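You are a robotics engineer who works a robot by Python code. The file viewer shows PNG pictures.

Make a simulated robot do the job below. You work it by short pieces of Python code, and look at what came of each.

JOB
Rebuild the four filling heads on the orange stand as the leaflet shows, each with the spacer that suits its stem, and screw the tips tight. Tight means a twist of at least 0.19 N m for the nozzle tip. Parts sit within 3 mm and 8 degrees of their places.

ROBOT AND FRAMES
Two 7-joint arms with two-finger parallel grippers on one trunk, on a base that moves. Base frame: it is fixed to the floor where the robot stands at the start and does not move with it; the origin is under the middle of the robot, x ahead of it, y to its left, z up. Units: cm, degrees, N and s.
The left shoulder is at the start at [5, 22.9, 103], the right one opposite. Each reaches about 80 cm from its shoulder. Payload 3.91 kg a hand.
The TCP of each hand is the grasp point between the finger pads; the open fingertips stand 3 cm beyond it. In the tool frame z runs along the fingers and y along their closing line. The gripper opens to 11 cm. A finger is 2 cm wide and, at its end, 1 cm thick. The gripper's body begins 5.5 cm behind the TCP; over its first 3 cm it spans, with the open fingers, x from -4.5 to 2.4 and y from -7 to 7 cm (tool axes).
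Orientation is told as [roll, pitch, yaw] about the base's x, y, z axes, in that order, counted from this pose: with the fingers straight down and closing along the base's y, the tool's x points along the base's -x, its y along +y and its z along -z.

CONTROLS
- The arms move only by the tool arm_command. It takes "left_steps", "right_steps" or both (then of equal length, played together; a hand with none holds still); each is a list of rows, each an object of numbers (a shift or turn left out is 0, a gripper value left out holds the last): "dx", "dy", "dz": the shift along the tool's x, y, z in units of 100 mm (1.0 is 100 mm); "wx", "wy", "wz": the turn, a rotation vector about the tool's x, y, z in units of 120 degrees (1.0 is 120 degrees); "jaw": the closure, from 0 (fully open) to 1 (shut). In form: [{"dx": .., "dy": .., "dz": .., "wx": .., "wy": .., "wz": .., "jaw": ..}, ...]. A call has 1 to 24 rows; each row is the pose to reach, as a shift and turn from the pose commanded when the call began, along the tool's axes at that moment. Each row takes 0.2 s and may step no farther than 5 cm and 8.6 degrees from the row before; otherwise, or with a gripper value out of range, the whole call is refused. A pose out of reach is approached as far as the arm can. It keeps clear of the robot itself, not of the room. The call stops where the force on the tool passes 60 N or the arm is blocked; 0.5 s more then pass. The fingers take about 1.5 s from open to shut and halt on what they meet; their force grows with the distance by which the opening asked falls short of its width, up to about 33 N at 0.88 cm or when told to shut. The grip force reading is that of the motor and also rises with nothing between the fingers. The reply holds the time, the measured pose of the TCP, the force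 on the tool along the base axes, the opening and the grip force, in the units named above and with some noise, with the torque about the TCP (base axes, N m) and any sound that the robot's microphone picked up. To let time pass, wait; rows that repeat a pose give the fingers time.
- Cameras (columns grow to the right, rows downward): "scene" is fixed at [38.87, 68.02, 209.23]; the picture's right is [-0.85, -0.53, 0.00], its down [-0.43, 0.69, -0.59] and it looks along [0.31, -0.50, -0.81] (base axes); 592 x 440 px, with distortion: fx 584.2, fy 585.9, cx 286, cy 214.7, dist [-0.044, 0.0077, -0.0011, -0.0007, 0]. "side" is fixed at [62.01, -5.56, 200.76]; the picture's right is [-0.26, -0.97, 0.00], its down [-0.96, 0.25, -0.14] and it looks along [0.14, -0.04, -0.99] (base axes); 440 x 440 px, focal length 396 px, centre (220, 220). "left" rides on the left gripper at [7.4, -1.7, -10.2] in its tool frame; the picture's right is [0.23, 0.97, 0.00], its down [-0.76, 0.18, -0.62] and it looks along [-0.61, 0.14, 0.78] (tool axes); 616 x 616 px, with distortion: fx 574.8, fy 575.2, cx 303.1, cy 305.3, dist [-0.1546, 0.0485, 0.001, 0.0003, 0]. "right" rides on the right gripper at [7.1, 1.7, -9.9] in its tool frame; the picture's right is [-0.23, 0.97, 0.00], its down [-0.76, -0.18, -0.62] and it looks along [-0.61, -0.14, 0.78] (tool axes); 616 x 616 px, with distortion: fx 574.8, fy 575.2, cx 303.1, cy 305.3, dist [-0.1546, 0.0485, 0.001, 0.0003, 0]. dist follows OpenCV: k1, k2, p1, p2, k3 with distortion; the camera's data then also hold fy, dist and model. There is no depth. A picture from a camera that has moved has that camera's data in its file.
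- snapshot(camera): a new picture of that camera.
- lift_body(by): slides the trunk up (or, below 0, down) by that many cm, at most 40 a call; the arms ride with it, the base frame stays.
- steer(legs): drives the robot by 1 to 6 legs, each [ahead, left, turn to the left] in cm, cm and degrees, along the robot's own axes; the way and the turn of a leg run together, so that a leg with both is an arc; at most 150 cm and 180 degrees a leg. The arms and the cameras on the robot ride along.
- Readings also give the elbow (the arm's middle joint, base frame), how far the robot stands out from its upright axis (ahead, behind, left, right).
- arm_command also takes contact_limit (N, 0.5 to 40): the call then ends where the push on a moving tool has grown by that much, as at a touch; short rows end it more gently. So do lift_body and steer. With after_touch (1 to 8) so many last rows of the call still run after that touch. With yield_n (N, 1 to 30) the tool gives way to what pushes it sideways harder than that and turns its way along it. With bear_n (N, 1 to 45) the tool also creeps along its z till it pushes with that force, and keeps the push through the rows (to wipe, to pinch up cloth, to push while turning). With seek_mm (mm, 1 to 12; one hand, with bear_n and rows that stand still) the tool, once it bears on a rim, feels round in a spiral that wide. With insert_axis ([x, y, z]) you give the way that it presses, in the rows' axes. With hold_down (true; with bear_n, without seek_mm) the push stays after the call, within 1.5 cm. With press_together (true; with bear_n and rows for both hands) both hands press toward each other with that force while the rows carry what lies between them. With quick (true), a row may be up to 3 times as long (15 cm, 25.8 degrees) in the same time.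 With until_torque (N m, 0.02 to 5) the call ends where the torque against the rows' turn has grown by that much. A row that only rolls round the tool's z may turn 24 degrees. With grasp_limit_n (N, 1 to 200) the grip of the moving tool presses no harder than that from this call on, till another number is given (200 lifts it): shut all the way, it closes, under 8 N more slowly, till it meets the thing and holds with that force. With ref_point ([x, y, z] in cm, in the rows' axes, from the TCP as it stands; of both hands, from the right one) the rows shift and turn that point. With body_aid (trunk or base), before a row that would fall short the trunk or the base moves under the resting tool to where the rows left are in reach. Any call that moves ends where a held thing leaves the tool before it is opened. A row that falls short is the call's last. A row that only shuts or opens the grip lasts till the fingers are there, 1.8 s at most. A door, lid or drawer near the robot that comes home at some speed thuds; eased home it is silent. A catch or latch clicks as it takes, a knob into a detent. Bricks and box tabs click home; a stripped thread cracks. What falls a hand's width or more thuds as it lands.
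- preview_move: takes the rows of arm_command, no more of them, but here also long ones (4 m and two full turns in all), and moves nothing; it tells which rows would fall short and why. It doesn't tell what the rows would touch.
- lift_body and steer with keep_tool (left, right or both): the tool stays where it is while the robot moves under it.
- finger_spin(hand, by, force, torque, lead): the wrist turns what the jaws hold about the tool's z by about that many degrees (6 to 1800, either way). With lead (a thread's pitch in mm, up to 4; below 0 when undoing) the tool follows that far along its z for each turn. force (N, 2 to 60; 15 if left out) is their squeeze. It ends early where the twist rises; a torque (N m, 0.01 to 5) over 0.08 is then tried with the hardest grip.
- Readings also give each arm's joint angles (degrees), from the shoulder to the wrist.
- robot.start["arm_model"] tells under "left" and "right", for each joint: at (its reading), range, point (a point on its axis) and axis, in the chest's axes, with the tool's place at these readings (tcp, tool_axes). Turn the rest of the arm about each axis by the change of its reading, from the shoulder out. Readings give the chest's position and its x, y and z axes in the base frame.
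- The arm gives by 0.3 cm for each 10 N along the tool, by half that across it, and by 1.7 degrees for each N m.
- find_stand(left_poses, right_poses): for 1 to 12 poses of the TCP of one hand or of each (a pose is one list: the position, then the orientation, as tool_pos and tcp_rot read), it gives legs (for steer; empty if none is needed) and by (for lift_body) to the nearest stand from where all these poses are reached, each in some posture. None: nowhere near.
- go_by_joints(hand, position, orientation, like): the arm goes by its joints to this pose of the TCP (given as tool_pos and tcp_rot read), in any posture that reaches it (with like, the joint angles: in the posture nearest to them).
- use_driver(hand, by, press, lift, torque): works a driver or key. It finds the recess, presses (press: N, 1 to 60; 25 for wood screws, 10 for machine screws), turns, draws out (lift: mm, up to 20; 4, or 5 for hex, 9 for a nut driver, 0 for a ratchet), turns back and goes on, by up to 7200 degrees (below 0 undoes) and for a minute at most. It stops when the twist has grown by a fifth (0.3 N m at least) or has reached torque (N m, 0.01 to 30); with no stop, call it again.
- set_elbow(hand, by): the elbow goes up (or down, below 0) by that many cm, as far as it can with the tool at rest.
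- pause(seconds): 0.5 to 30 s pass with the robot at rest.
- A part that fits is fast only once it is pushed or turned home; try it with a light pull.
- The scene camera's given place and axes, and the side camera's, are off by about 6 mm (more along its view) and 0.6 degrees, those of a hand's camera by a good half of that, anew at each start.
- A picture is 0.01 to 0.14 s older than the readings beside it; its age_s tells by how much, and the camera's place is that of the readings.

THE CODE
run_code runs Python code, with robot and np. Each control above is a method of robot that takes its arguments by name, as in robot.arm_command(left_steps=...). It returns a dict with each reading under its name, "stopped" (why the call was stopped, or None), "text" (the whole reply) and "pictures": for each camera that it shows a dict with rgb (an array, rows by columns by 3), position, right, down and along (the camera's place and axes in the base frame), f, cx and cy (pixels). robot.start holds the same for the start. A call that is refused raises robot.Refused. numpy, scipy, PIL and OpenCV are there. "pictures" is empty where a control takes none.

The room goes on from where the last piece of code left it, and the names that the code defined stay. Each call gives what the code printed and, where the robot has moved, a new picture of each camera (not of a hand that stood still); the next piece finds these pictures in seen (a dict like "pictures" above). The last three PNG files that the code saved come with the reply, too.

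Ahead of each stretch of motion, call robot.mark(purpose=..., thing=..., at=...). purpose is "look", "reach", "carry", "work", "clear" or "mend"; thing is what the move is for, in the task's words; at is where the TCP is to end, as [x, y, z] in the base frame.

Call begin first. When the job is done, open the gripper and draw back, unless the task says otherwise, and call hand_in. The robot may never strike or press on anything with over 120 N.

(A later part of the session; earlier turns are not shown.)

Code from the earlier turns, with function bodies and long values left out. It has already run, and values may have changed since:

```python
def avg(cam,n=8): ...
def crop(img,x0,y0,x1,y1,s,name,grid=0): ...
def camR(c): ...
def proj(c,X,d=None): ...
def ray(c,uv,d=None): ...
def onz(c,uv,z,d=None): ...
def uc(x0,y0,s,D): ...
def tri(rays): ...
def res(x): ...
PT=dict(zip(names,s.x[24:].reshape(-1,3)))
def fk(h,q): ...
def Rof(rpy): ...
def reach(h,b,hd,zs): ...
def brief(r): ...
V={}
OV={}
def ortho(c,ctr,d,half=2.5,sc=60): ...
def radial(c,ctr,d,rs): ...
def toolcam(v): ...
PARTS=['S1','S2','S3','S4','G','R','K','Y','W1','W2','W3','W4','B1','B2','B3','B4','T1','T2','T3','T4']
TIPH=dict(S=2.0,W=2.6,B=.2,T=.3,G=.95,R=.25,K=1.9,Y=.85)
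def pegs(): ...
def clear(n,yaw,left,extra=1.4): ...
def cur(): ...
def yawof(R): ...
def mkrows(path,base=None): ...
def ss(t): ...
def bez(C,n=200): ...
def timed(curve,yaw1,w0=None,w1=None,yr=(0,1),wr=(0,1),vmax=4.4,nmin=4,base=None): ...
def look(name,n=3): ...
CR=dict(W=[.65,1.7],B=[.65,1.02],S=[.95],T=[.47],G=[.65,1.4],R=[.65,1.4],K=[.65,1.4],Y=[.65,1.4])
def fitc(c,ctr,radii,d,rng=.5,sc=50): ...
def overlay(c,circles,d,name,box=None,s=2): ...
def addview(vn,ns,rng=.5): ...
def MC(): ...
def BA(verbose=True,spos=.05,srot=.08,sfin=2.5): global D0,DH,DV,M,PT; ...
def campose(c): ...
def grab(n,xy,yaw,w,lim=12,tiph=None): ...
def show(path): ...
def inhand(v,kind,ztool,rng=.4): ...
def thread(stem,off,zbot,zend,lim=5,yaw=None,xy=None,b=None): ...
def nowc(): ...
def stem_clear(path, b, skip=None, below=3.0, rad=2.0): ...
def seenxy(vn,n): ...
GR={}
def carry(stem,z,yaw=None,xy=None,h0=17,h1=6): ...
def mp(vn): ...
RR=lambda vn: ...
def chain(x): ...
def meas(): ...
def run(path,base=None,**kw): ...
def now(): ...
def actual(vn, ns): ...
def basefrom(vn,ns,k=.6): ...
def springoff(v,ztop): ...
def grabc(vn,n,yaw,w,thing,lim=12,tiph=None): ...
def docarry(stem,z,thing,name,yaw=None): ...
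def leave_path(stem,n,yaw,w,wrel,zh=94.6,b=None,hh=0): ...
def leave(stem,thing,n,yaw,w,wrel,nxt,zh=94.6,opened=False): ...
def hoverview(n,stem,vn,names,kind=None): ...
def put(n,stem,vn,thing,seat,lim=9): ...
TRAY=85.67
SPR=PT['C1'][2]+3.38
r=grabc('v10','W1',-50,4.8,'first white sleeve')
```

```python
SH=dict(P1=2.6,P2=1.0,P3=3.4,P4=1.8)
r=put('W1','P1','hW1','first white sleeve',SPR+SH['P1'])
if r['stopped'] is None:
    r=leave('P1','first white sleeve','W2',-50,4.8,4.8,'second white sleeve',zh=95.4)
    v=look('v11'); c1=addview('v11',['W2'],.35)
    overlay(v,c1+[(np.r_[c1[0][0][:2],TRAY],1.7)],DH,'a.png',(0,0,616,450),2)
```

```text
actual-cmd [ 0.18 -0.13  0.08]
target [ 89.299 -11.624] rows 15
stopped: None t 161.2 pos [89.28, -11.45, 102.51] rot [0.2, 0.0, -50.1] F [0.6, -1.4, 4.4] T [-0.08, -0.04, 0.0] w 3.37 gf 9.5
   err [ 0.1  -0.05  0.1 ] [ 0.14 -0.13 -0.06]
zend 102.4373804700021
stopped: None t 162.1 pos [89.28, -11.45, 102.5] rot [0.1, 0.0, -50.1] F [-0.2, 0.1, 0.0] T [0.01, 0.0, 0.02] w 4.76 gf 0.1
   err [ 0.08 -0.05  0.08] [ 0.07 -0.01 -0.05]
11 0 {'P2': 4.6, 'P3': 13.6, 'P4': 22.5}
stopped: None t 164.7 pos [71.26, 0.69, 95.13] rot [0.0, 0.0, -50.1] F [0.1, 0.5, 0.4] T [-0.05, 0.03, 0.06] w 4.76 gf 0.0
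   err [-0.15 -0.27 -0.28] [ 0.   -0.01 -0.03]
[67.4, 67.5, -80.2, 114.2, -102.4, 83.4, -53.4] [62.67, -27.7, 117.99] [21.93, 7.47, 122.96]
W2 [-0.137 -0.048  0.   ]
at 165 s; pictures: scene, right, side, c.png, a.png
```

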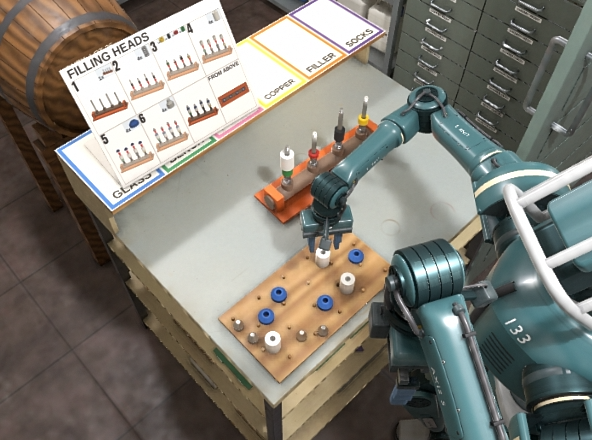

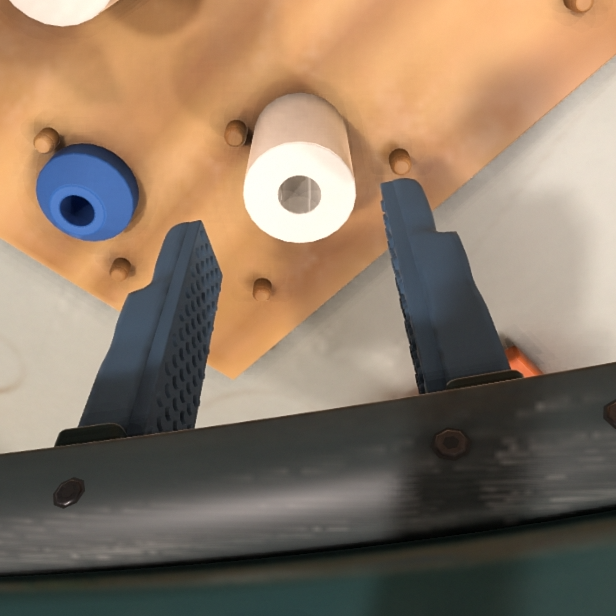

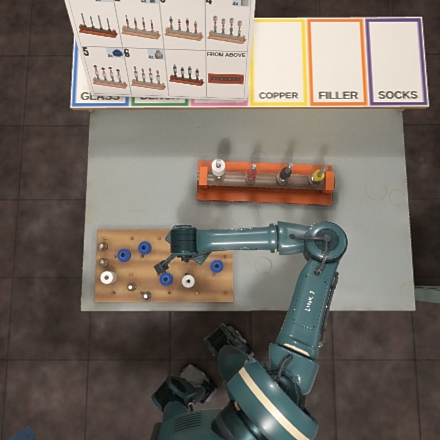

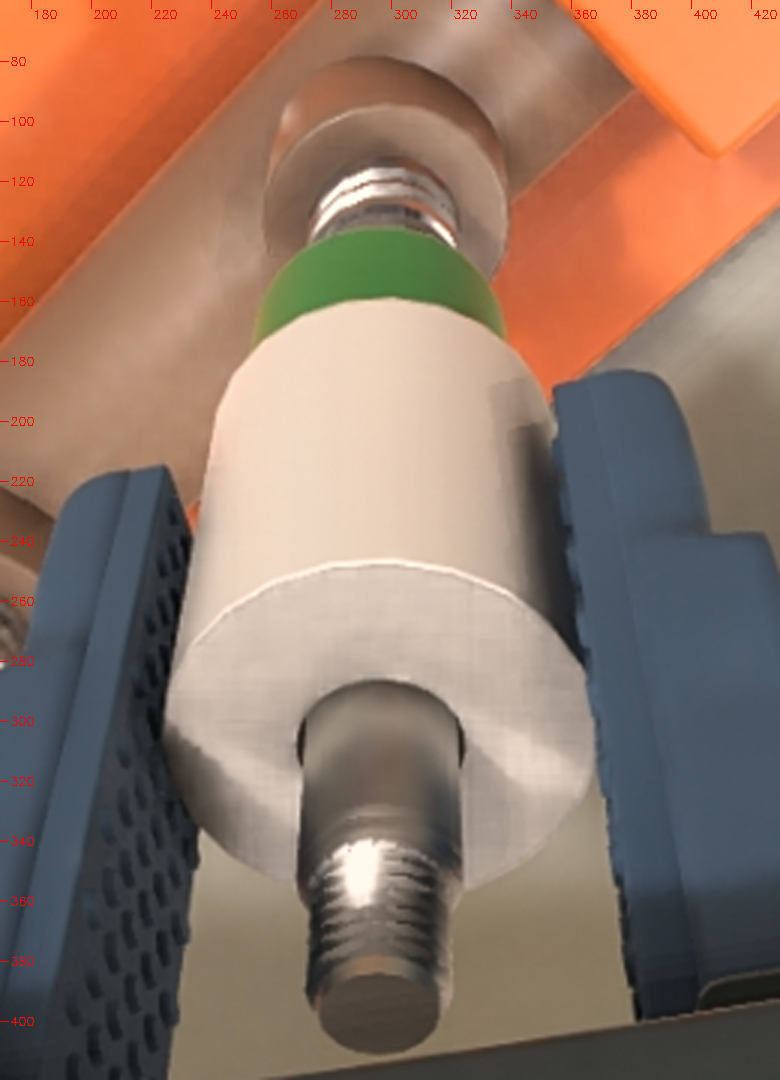

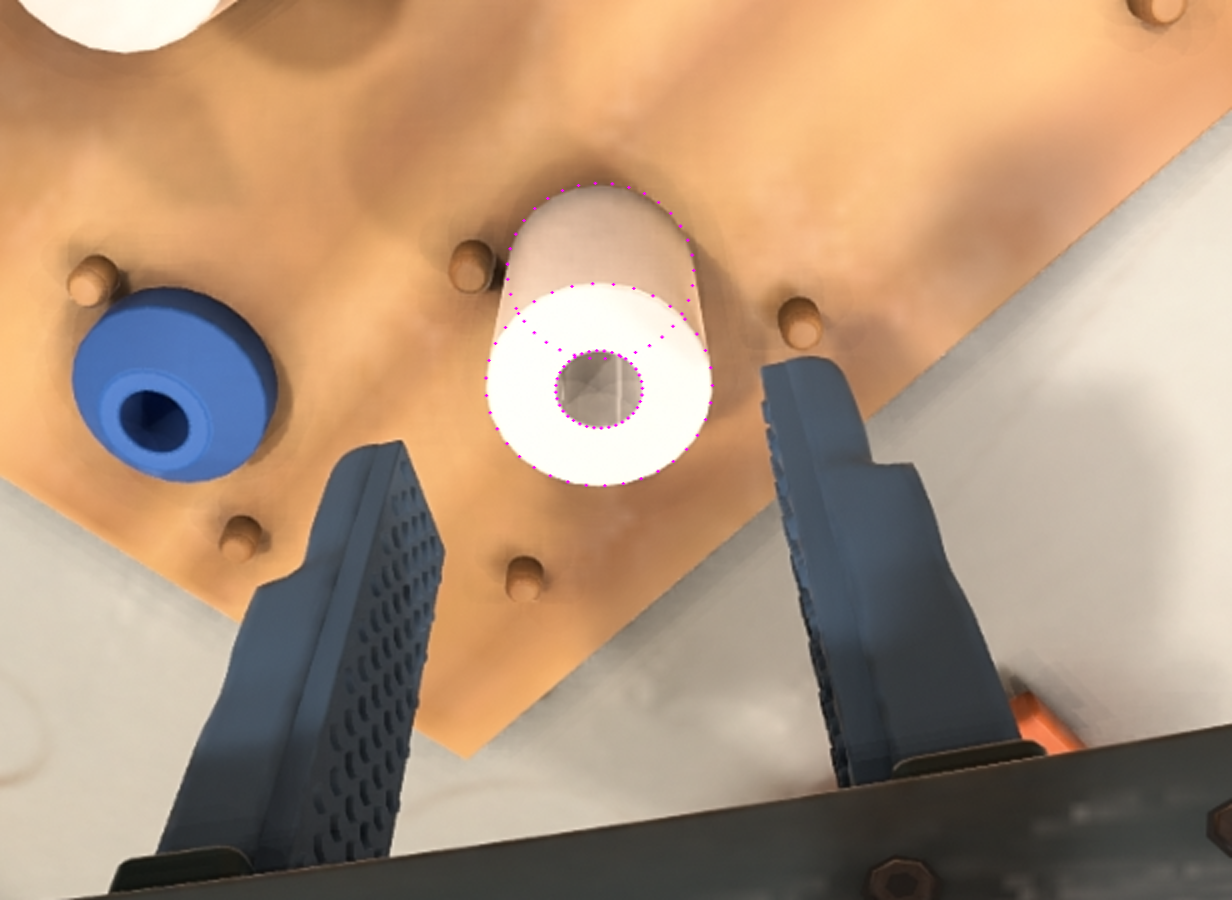

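```python
SPR=PT['C1'][2]+3.55
_timed=timed
def timed(curve,yaw1,w0=None,w1=None,yr=(0,1),wr=(0,1),vmax=4.4,nmin=4,base=None):
    L=np.linalg.norm(np.diff(curve,axis=0),axis=1).sum()
    return _timed(curve,yaw1,w0,w1,yr,wr,vmax,max(nmin,14) if L>20 else nmin,base)
addview('v11',['B1'],.35)
r=grabc('v11','W2',-50,4.8,'second white sleeve')
if r['stopped'] is None and 3.0<r['right_grip_width']<3.6:
    v=docarry('P2',PT['P2'][2]+GR['W2']['zbot']+4.8,'second white sleeve','hW2')
    hoverview('W2','P2','hW2',['P2','P3'])
```

```text
B1 [-0.126 -0.057  0.   ]
   actual-cmd [ 0.01 -0.16 -0.25]
stopped: None t 167.5 pos [71.45, 1.04, 90.08] rot [0.0, 0.0, -50.1] F [0.7, 0.2, 0.4] T [0.01, 0.0, -0.01] w 3.21 gf 9.3
   err [ 0.04 -0.02 -0.07] [ 0.01  0.02 -0.07]
aim [71.432  0.995 90.07 ] got [71.465  1.072 90.157]
{'ztop': np.float64(-0.05724933017820888), 'zbot': np.float64(4.457692670707928)}
14 0 {'P1': 5.1, 'P3': 5.8, 'P4': 14.8}
stopped: None t 170.8 pos [86.63, -20.15, 113.08] rot [0.0, 0.1, -50.1] F [0.0, 0.7, -0.3] T [-0.02, -0.01, -0.01] w 3.21 gf 9.4
   err [-0.07  0.09  0.1 ] [ 0.1   0.04 -0.01]
[82.9, 76.8, -64.2, 74.8, -96.7, 107.7, -103.4] [60.13, -31.3, 123.25] [21.84, 7.59, 123.4]
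P2 [-0.076 -0.031  0.   ]
P3 [-0.171 -0.073  0.   ]
in hand [ 0.035  0.028 -0.057]
at 171 s; pictures: scene, right, side, a.png, b.png
```

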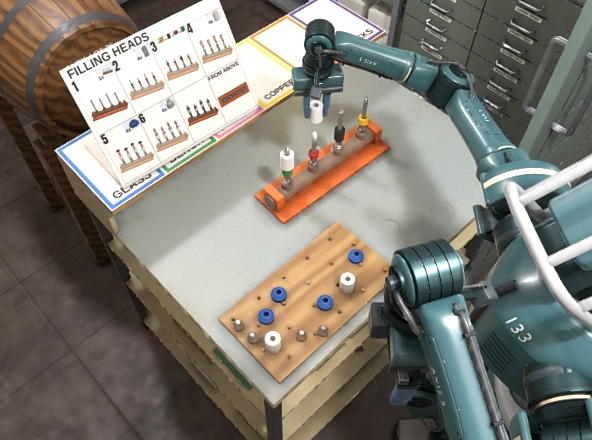

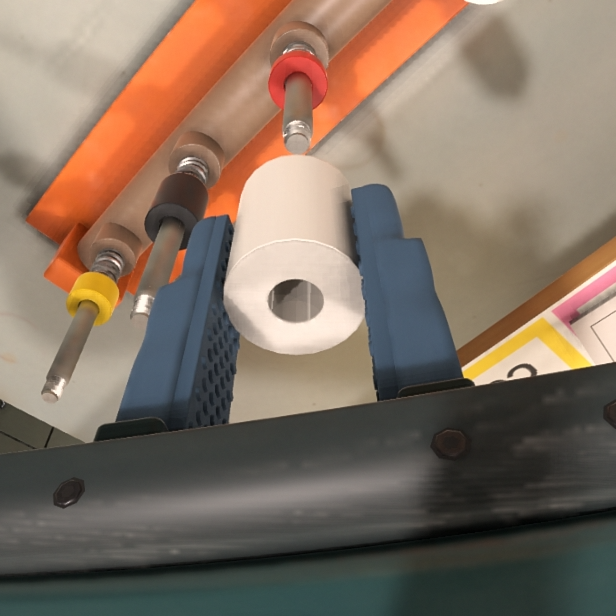

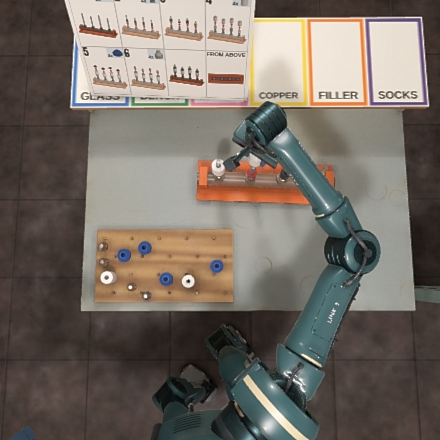

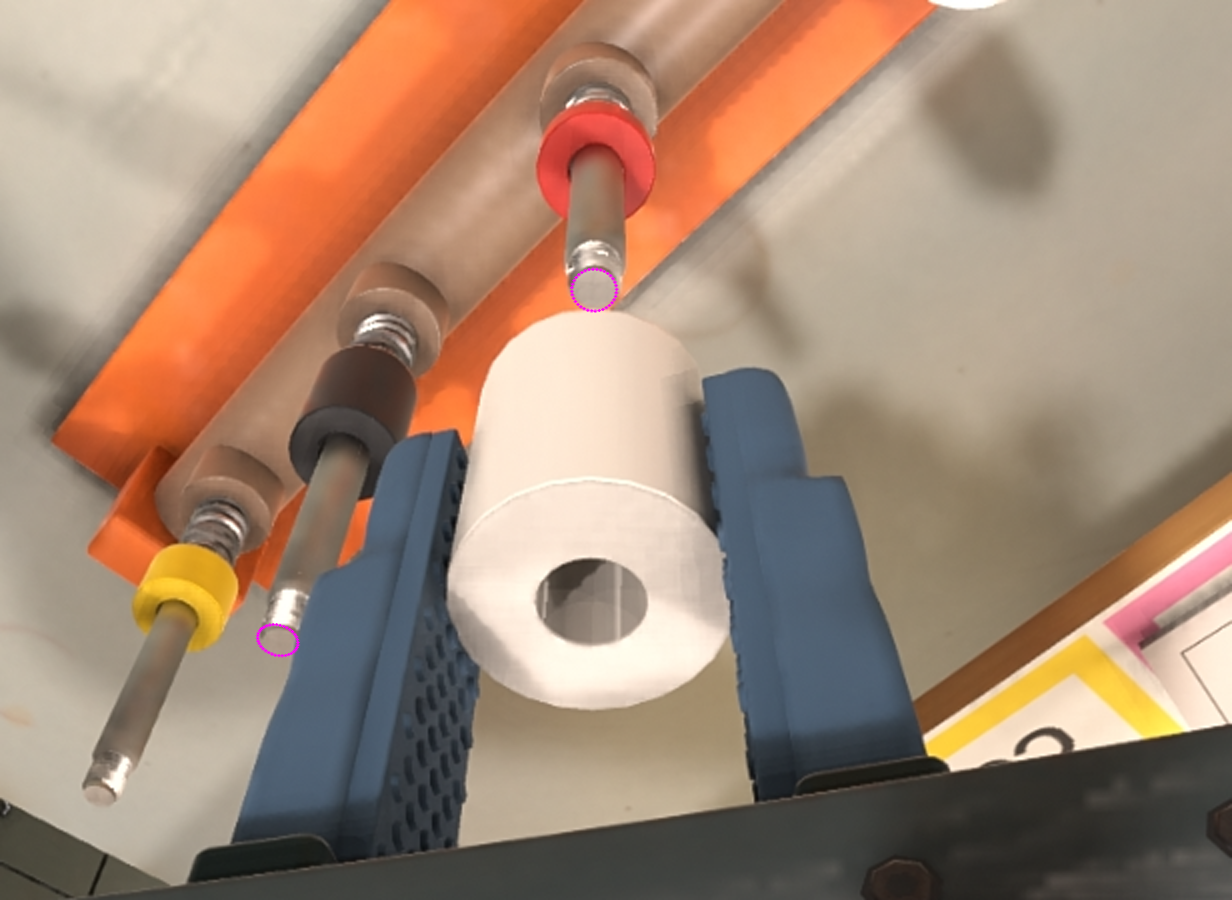

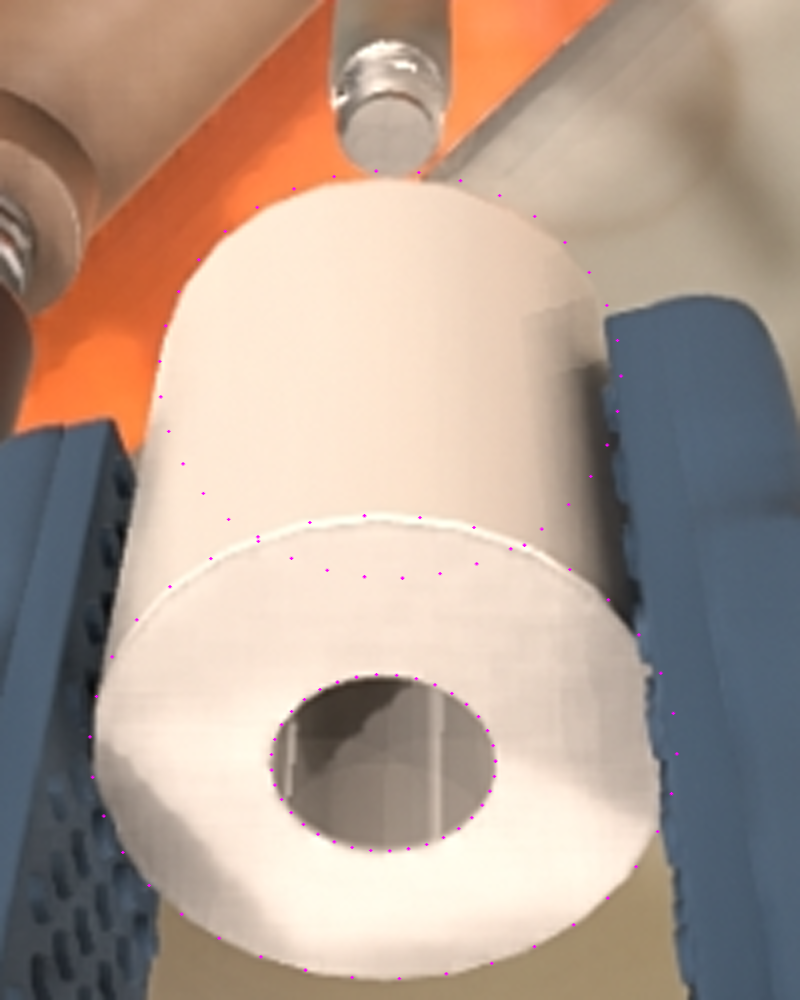

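```python
del OV['hW2']['P3']
r=put('W2','P2','hW2','second white sleeve',SPR+SH['P2'])
if r['stopped'] is None:
    r=leave('P2','second white sleeve','W3',-35,4.8,4.8,'third white sleeve',zh=95.4)
    v=look('v12'); c1=addview('v12',['W3'],.35)
    overlay(v,c1+[(np.r_[c1[0][0][:2],TRAY],1.7)],DH,'a.png',(0,0,616,450),2)
```

```text
actual-cmd [-0.01  0.08  0.1 ]
target [ 86.693 -20.312] rows 15
stopped: None t 176.2 pos [86.81, -20.32, 101.06] rot [0.1, 0.0, -50.1] F [0.3, 4.2, -0.2] T [0.02, -0.01, 0.03] w 3.21 gf 9.1
   err [0.06 0.07 0.08] [ 0.1  -0.06 -0.02]
zend 101.0829617143504
stopped: None t 176.9 pos [86.66, -20.43, 101.07] rot [0.1, 0.0, -50.1] F [-0.5, -0.4, -0.1] T [-0.04, -0.02, -0.01] w 4.82 gf 0.1
   err [-0.08 -0.12  0.06] [ 0.05 -0.08 -0.  ]
14 0 {'P1': 3.5, 'P3': 4.4, 'P4': 13.4}
stopped: None t 180.0 pos [62.71, 4.43, 95.33] rot [-0.2, -0.2, -34.9] F [0.9, 0.0, -0.5] T [-0.05, -0.04, 0.01] w 4.82 gf 0.0
   err [-0.16  0.14 -0.11] [-0.28 -0.03  0.05]
[65.2, 62.4, -81.2, 128.0, -107.1, 86.8, -49.7] [63.83, -25.47, 116.75] [21.9, 7.43, 123.2]
W3 [0.026 0.002 0.   ]
at 180 s; pictures: scene, right, side, c.png, a.png
```

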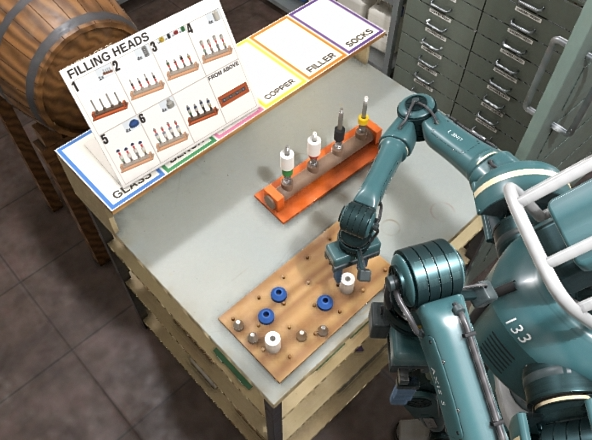

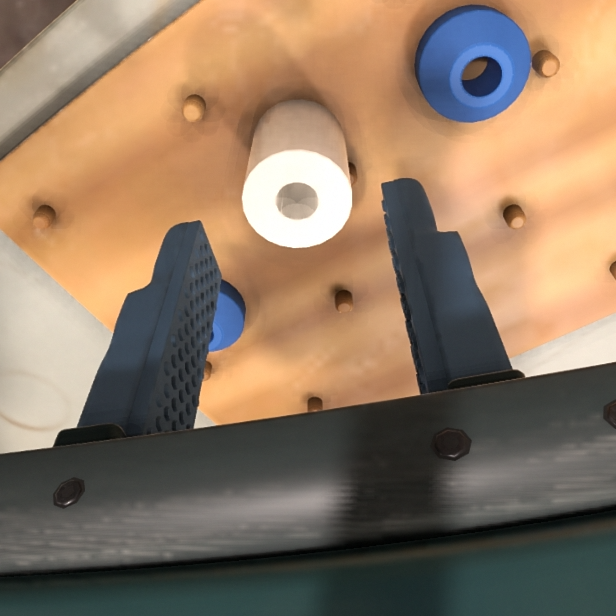

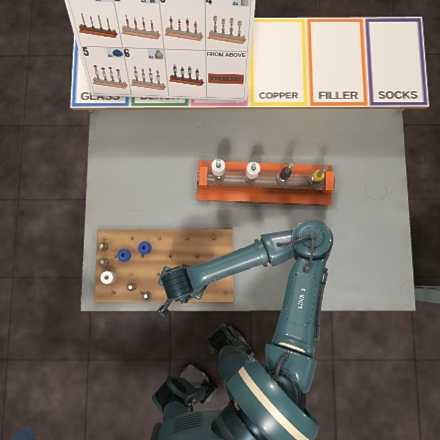

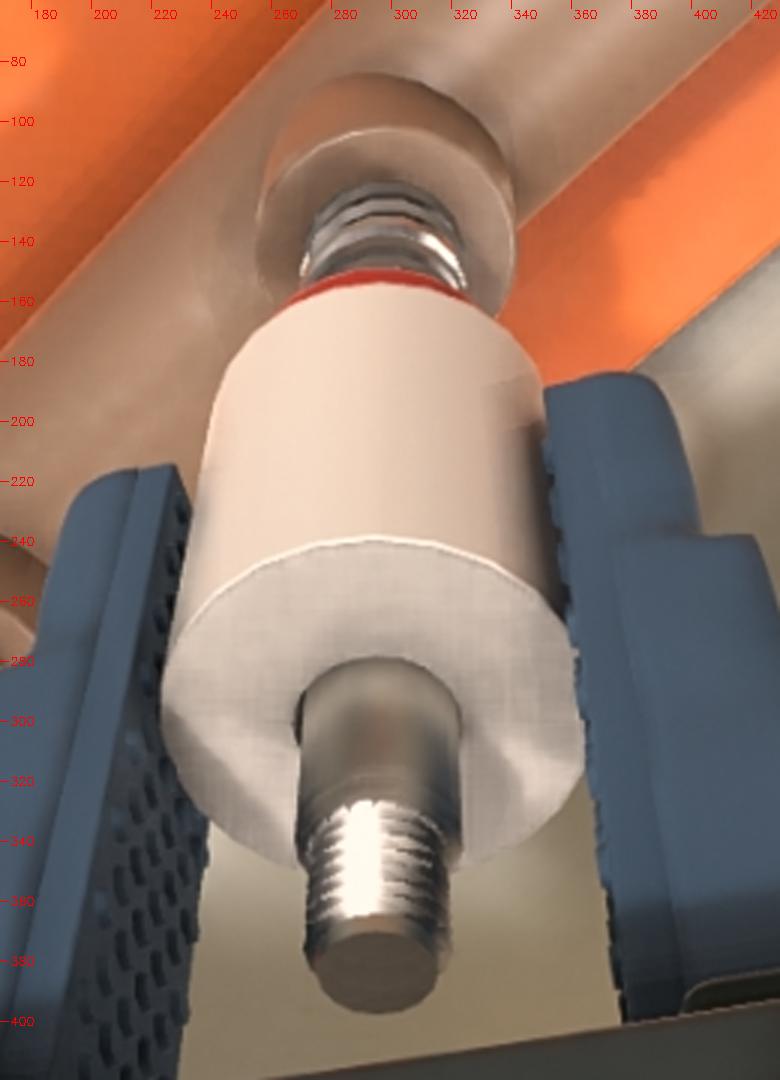

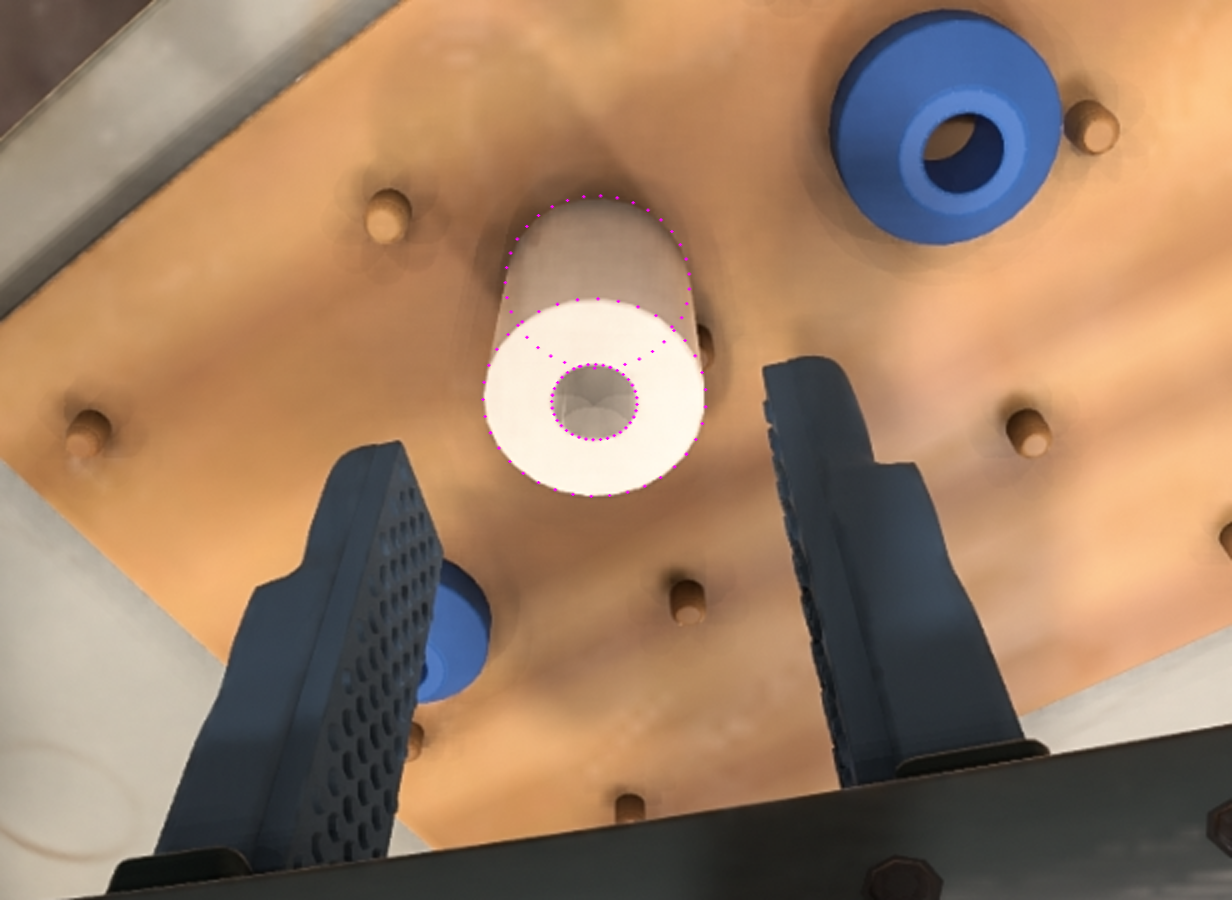

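```python
addview('v12',['B3'],.35)
r=grabc('v12','W3',-35,4.8,'third white sleeve',tiph=1.2)
if r['stopped'] is None and 3.0<r['right_grip_width']<3.6:
    v=docarry('P3',PT['P3'][2]+GR['W3']['zbot']+4.7,'third white sleeve','hW3')
    if v is not None: hoverview('W3','P3','hW3',['P3','P4'])
```

```text
B3 [ 0.018 -0.042  0.   ]
   actual-cmd [-0.09  0.13 -0.07]
stopped: None t 183.0 pos [62.89, 4.21, 89.84] rot [-0.2, -0.2, -34.9] F [0.4, -0.8, -0.4] T [-0.01, 0.01, -0.01] w 3.2 gf 9.4
   err [-0.07  0.1  -0.1 ] [-0.21 -0.03  0.08]
aim [62.975  4.264 89.87 ] got [62.961  4.288 89.807]
{'ztop': np.float64(-0.355726422038245), 'zbot': np.float64(4.157700059822858)}
16 0 {'P1': 10.5, 'P2': 6.0, 'P4': 5.8}
stopped: None t 186.7 pos [84.09, -28.94, 114.86] rot [-0.1, -0.1, -49.9] F [0.7, 0.2, 0.2] T [0.01, -0.04, -0.02] w 3.21 gf 10.4
   err [ 0.07 -0.14 -0.1 ] [-0.07  0.03  0.06]
[79.6, 86.5, -58.7, 73.6, -96.8, 109.9, -114.3] [56.25, -34.68, 124.11] [21.92, 7.44, 123.42]
P3 [ 0.062 -0.11   0.   ]
P4 [ 0.029 -0.038  0.   ]
in hand [-0.03   0.009 -0.356]
at 187 s; pictures: scene, right, side, a.png, b.png
```

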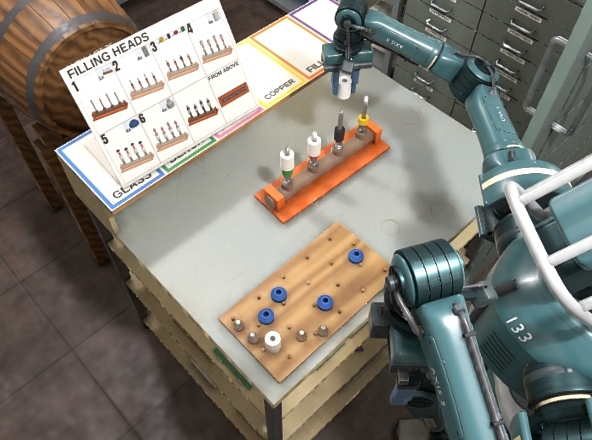

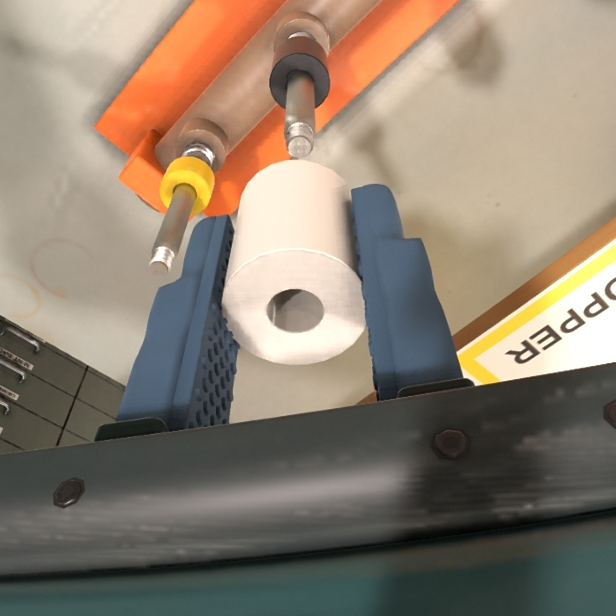

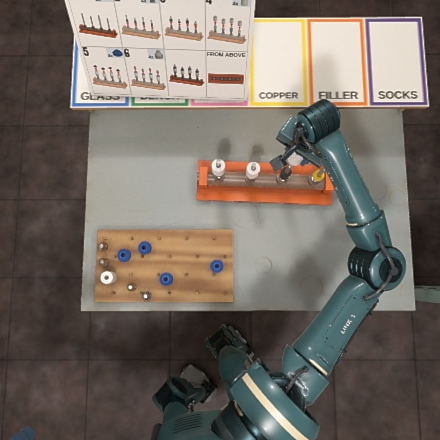

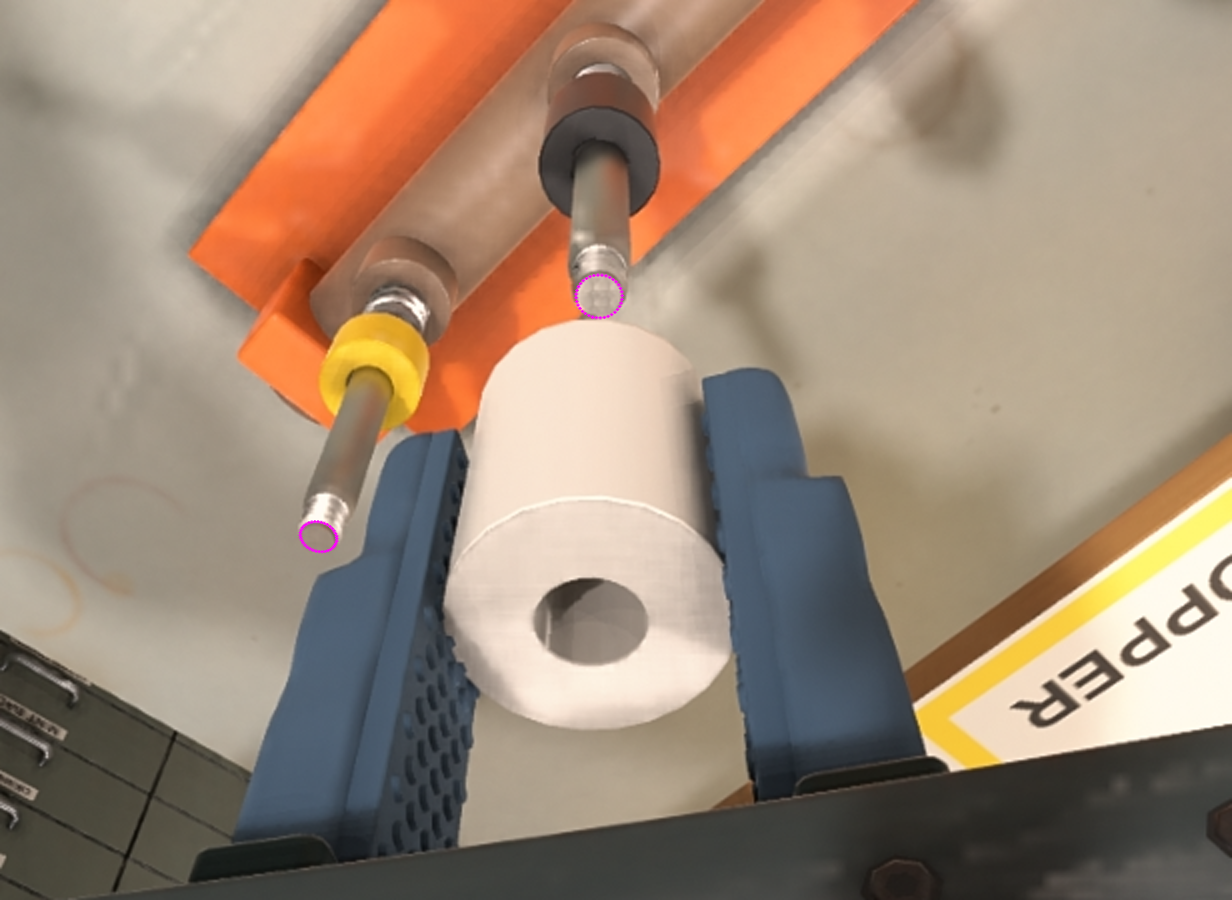

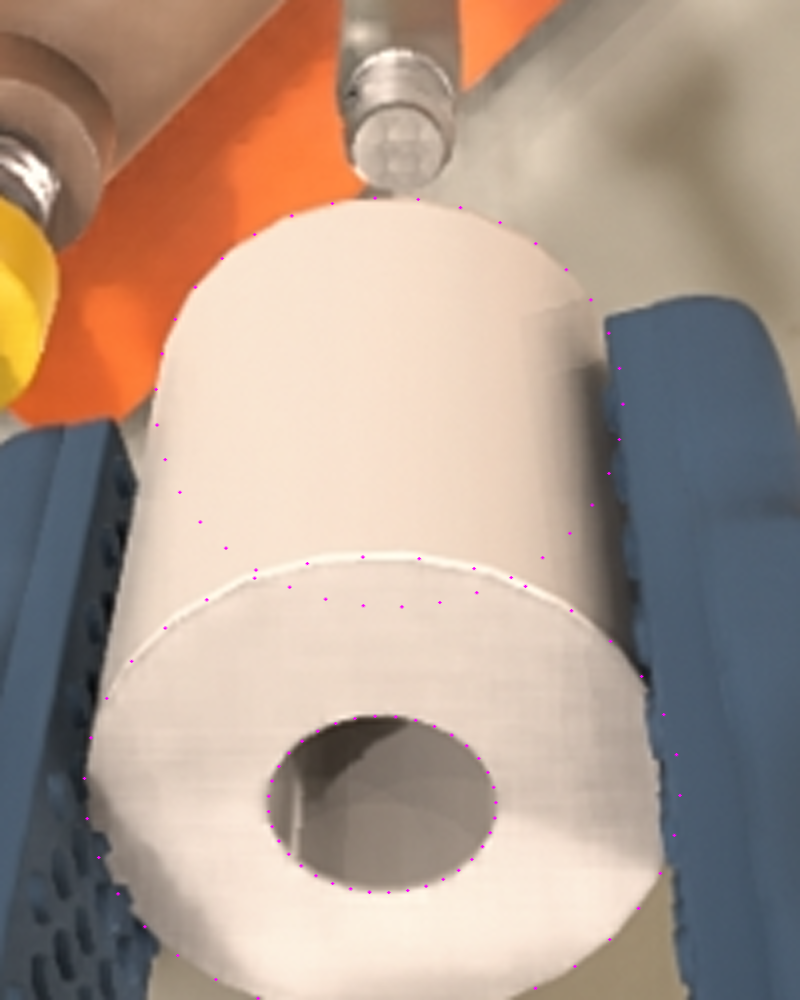

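```python
r=put('W3','P3','hW3','third white sleeve',SPR+SH['P3'])
print([(y,round(clear('W4',y,PARTS[11:],1.4)[0],2)) for y in range(-40,31,10)])
if r['stopped'] is None:
    r=leave('P3','third white sleeve','W4',-15,4.8,4.8,'fourth white sleeve',zh=95.4)
    v=look('v13'); c1=addview('v13',['W4'],.35)
    overlay(v,c1+[(np.r_[c1[0][0][:2],TRAY],1.7)],DH,'a.png',(0,0,616,450),2)
```

```text
actual-cmd [-0.01 -0.08 -0.1 ]
target [ 83.969 -28.818] rows 15
stopped: None t 192.1 pos [84.04, -28.79, 102.99] rot [-0.1, -0.1, -49.9] F [-0.4, 0.7, -0.9] T [0.01, 0.01, -0.01] w 3.21 gf 9.8
   err [ 0.02 -0.02 -0.23] [-0.12  0.02  0.07]
zend 103.18296910346534
[(-40, np.float64(0.92)), (-30, np.float64(1.5)), (-20, np.float64(1.99)), (-10, np.float64(2.18)), (0, np.float64(2.52)), (10, np.float64(2.22)), (20, np.float64(1.95)), (30, np.float64(1.88))]
stopped: None t 192.7 pos [84.04, -28.79, 102.99] rot [-0.1, -0.1, -49.9] F [-0.4, -0.4, -0.8] T [-0.03, 0.01, 0.03] w 4.83 gf 0.1
   err [ 0.02 -0.02 -0.21] [-0.1   0.01  0.06]
20 0 {'P1': 5.0, 'P2': 3.3, 'P4': 4.5}
stopped: None t 197.2 pos [69.99, 25.96, 95.45] rot [0.0, 0.2, -15.0] F [-0.2, 0.0, -0.2] T [0.01, 0.0, -0.02] w 4.83 gf 0.0
   err [0.18 0.07 0.03] [0.05 0.23 0.03]
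[71.8, 21.4, -79.6, 80.5, -107.0, 90.6, -77.6] [66.68, -4.03, 114.77] [21.86, 7.37, 123.62]
W4 [-0.055  0.083  0.   ]
at 197 s; pictures: scene, right, side, c.png, a.png
```

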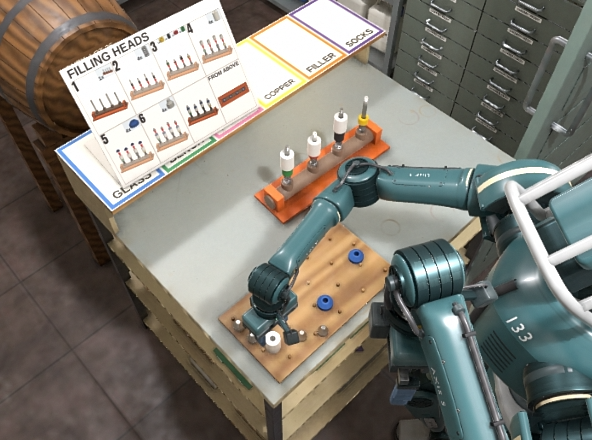

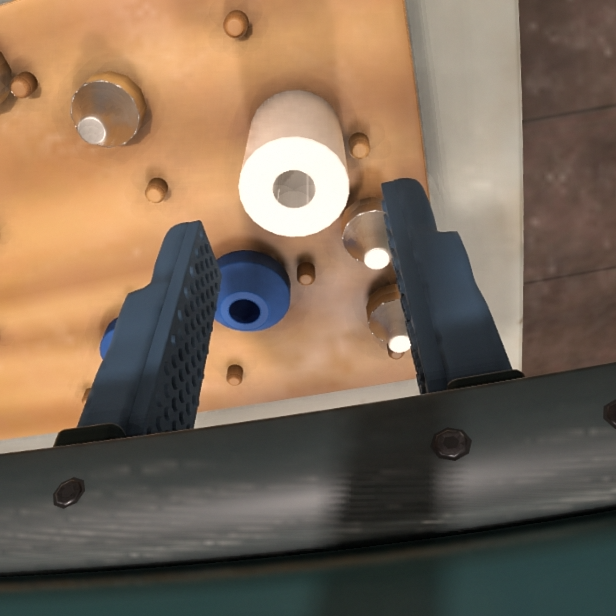

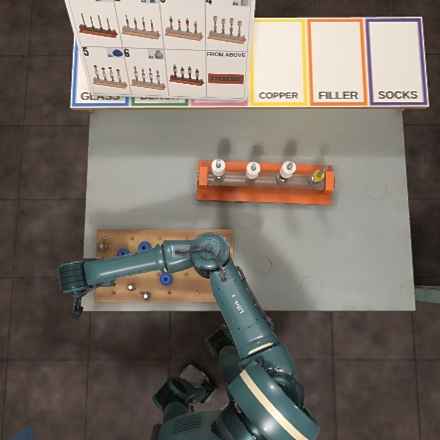

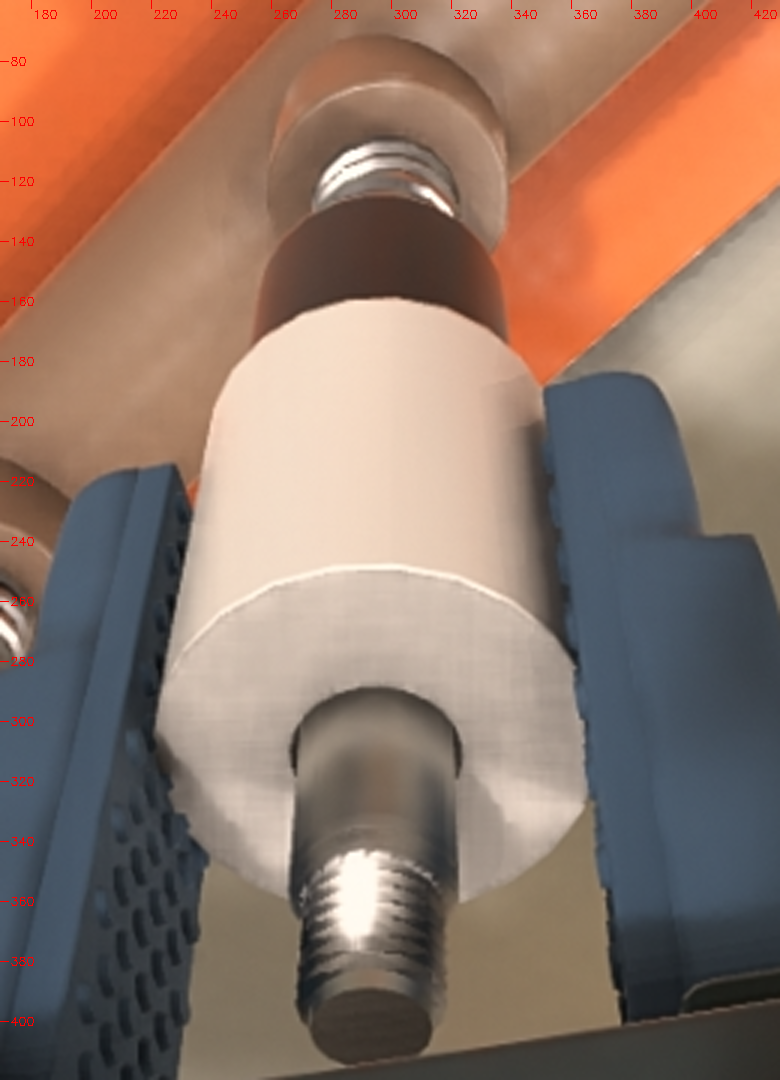

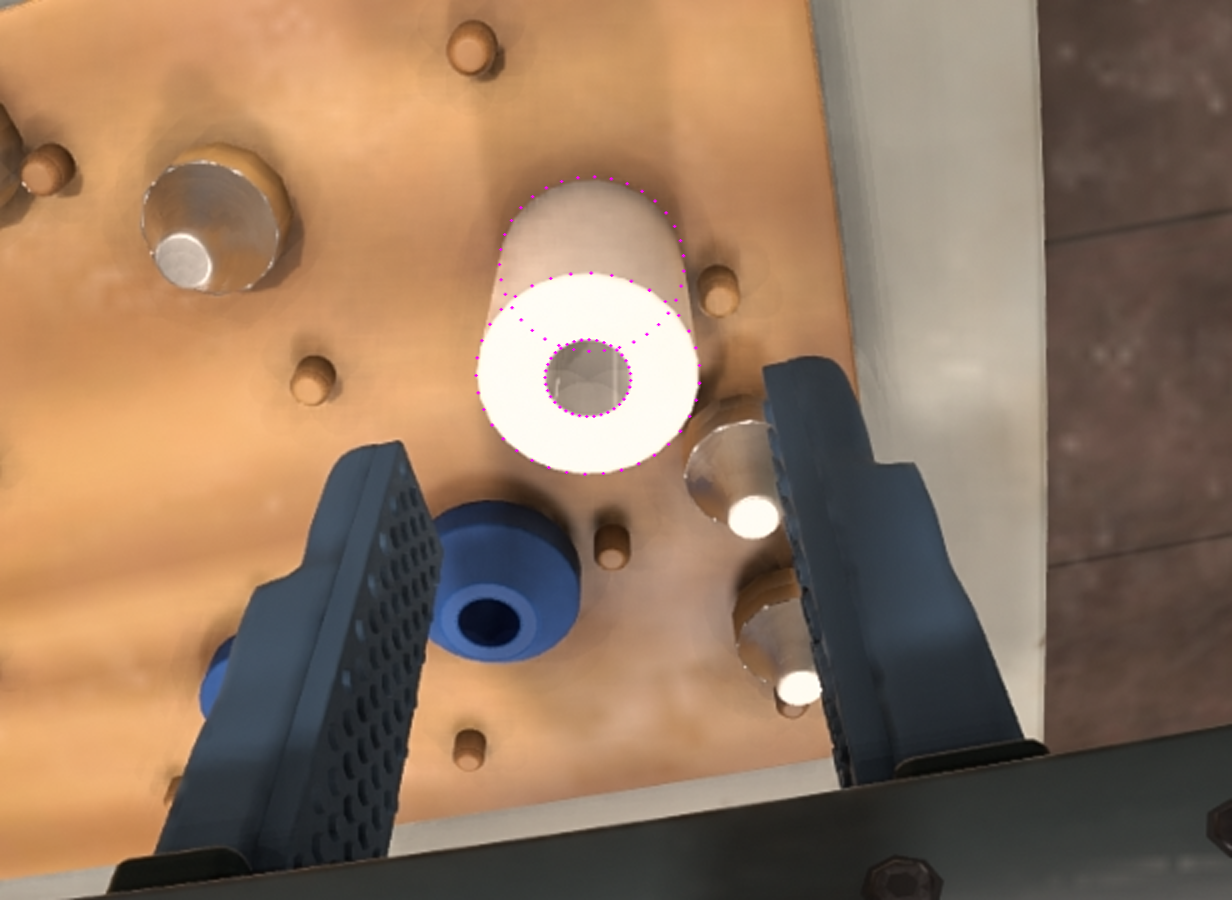

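```python
addview('v13',['B4','T3','T2','T1'],.3)
r=grabc('v13','W4',-15,4.8,'fourth white sleeve',tiph=1.4)
if r['stopped'] is None and 3.0<r['right_grip_width']<3.6:
    v=docarry('P4',PT['P4'][2]+GR['W4']['zbot']+4.9,'fourth white sleeve','hW4')
    if v is not None: hoverview('W4','P4','hW4',['P4'])
# shape of the blue cups and tips
v=V['v12']; d=DH
b3=fitc(v,PT['B3'],CR['B'],DH,.3)
overlay(V['v11'],[(np.r_[onz(V['v11'],OV['v11']['B1'],PT['B1'][2],DH)[:2],TRAY+h],1.9) for h in (0,.8)],DH,'c.png',(20,120,160,260),7)
```

```text
B4 [-0.061  0.111  0.   ]
T3 [-0.02   0.107  0.   ]
T2 [-0.075  0.07   0.   ]
T1 [-0.125  0.07   0.   ]
   actual-cmd [0.18 0.01 0.11]
stopped: None t 199.9 pos [69.73, 25.91, 90.01] rot [0.0, 0.2, -15.0] F [-0.5, 0.3, 0.0] T [0.02, 0.03, 0.0] w 3.21 gf 10.0
   err [ 0.04  0.06 -0.06] [0.08 0.22 0.05]
aim [69.831 25.876 90.07 ] got [69.761 25.928 89.942]
{'ztop': np.float64(-0.19915181415888128), 'zbot': np.float64(4.31467021016087)}
22 0 {'P1': 9.4, 'P2': 7.4, 'P3': 4.3}
stopped: None t 204.9 pos [81.12, -37.4, 113.69] rot [0.2, 0.0, -49.9] F [0.8, -0.1, -0.2] T [0.0, 0.0, 0.0] w 3.21 gf 9.9
   err [-0.14  0.01  0.04] [ 0.2  -0.12  0.12]
[83.2, 95.2, -65.3, 69.4, -95.7, 106.8, -126.6] [52.49, -37.31, 124.38] [21.87, 7.39, 123.27]
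P4 [ 0.036 -0.03   0.   ]
in hand [ 0.035  0.021 -0.199]
at 205 s; pictures: scene, right, side, a.png, b.png, c.png
```

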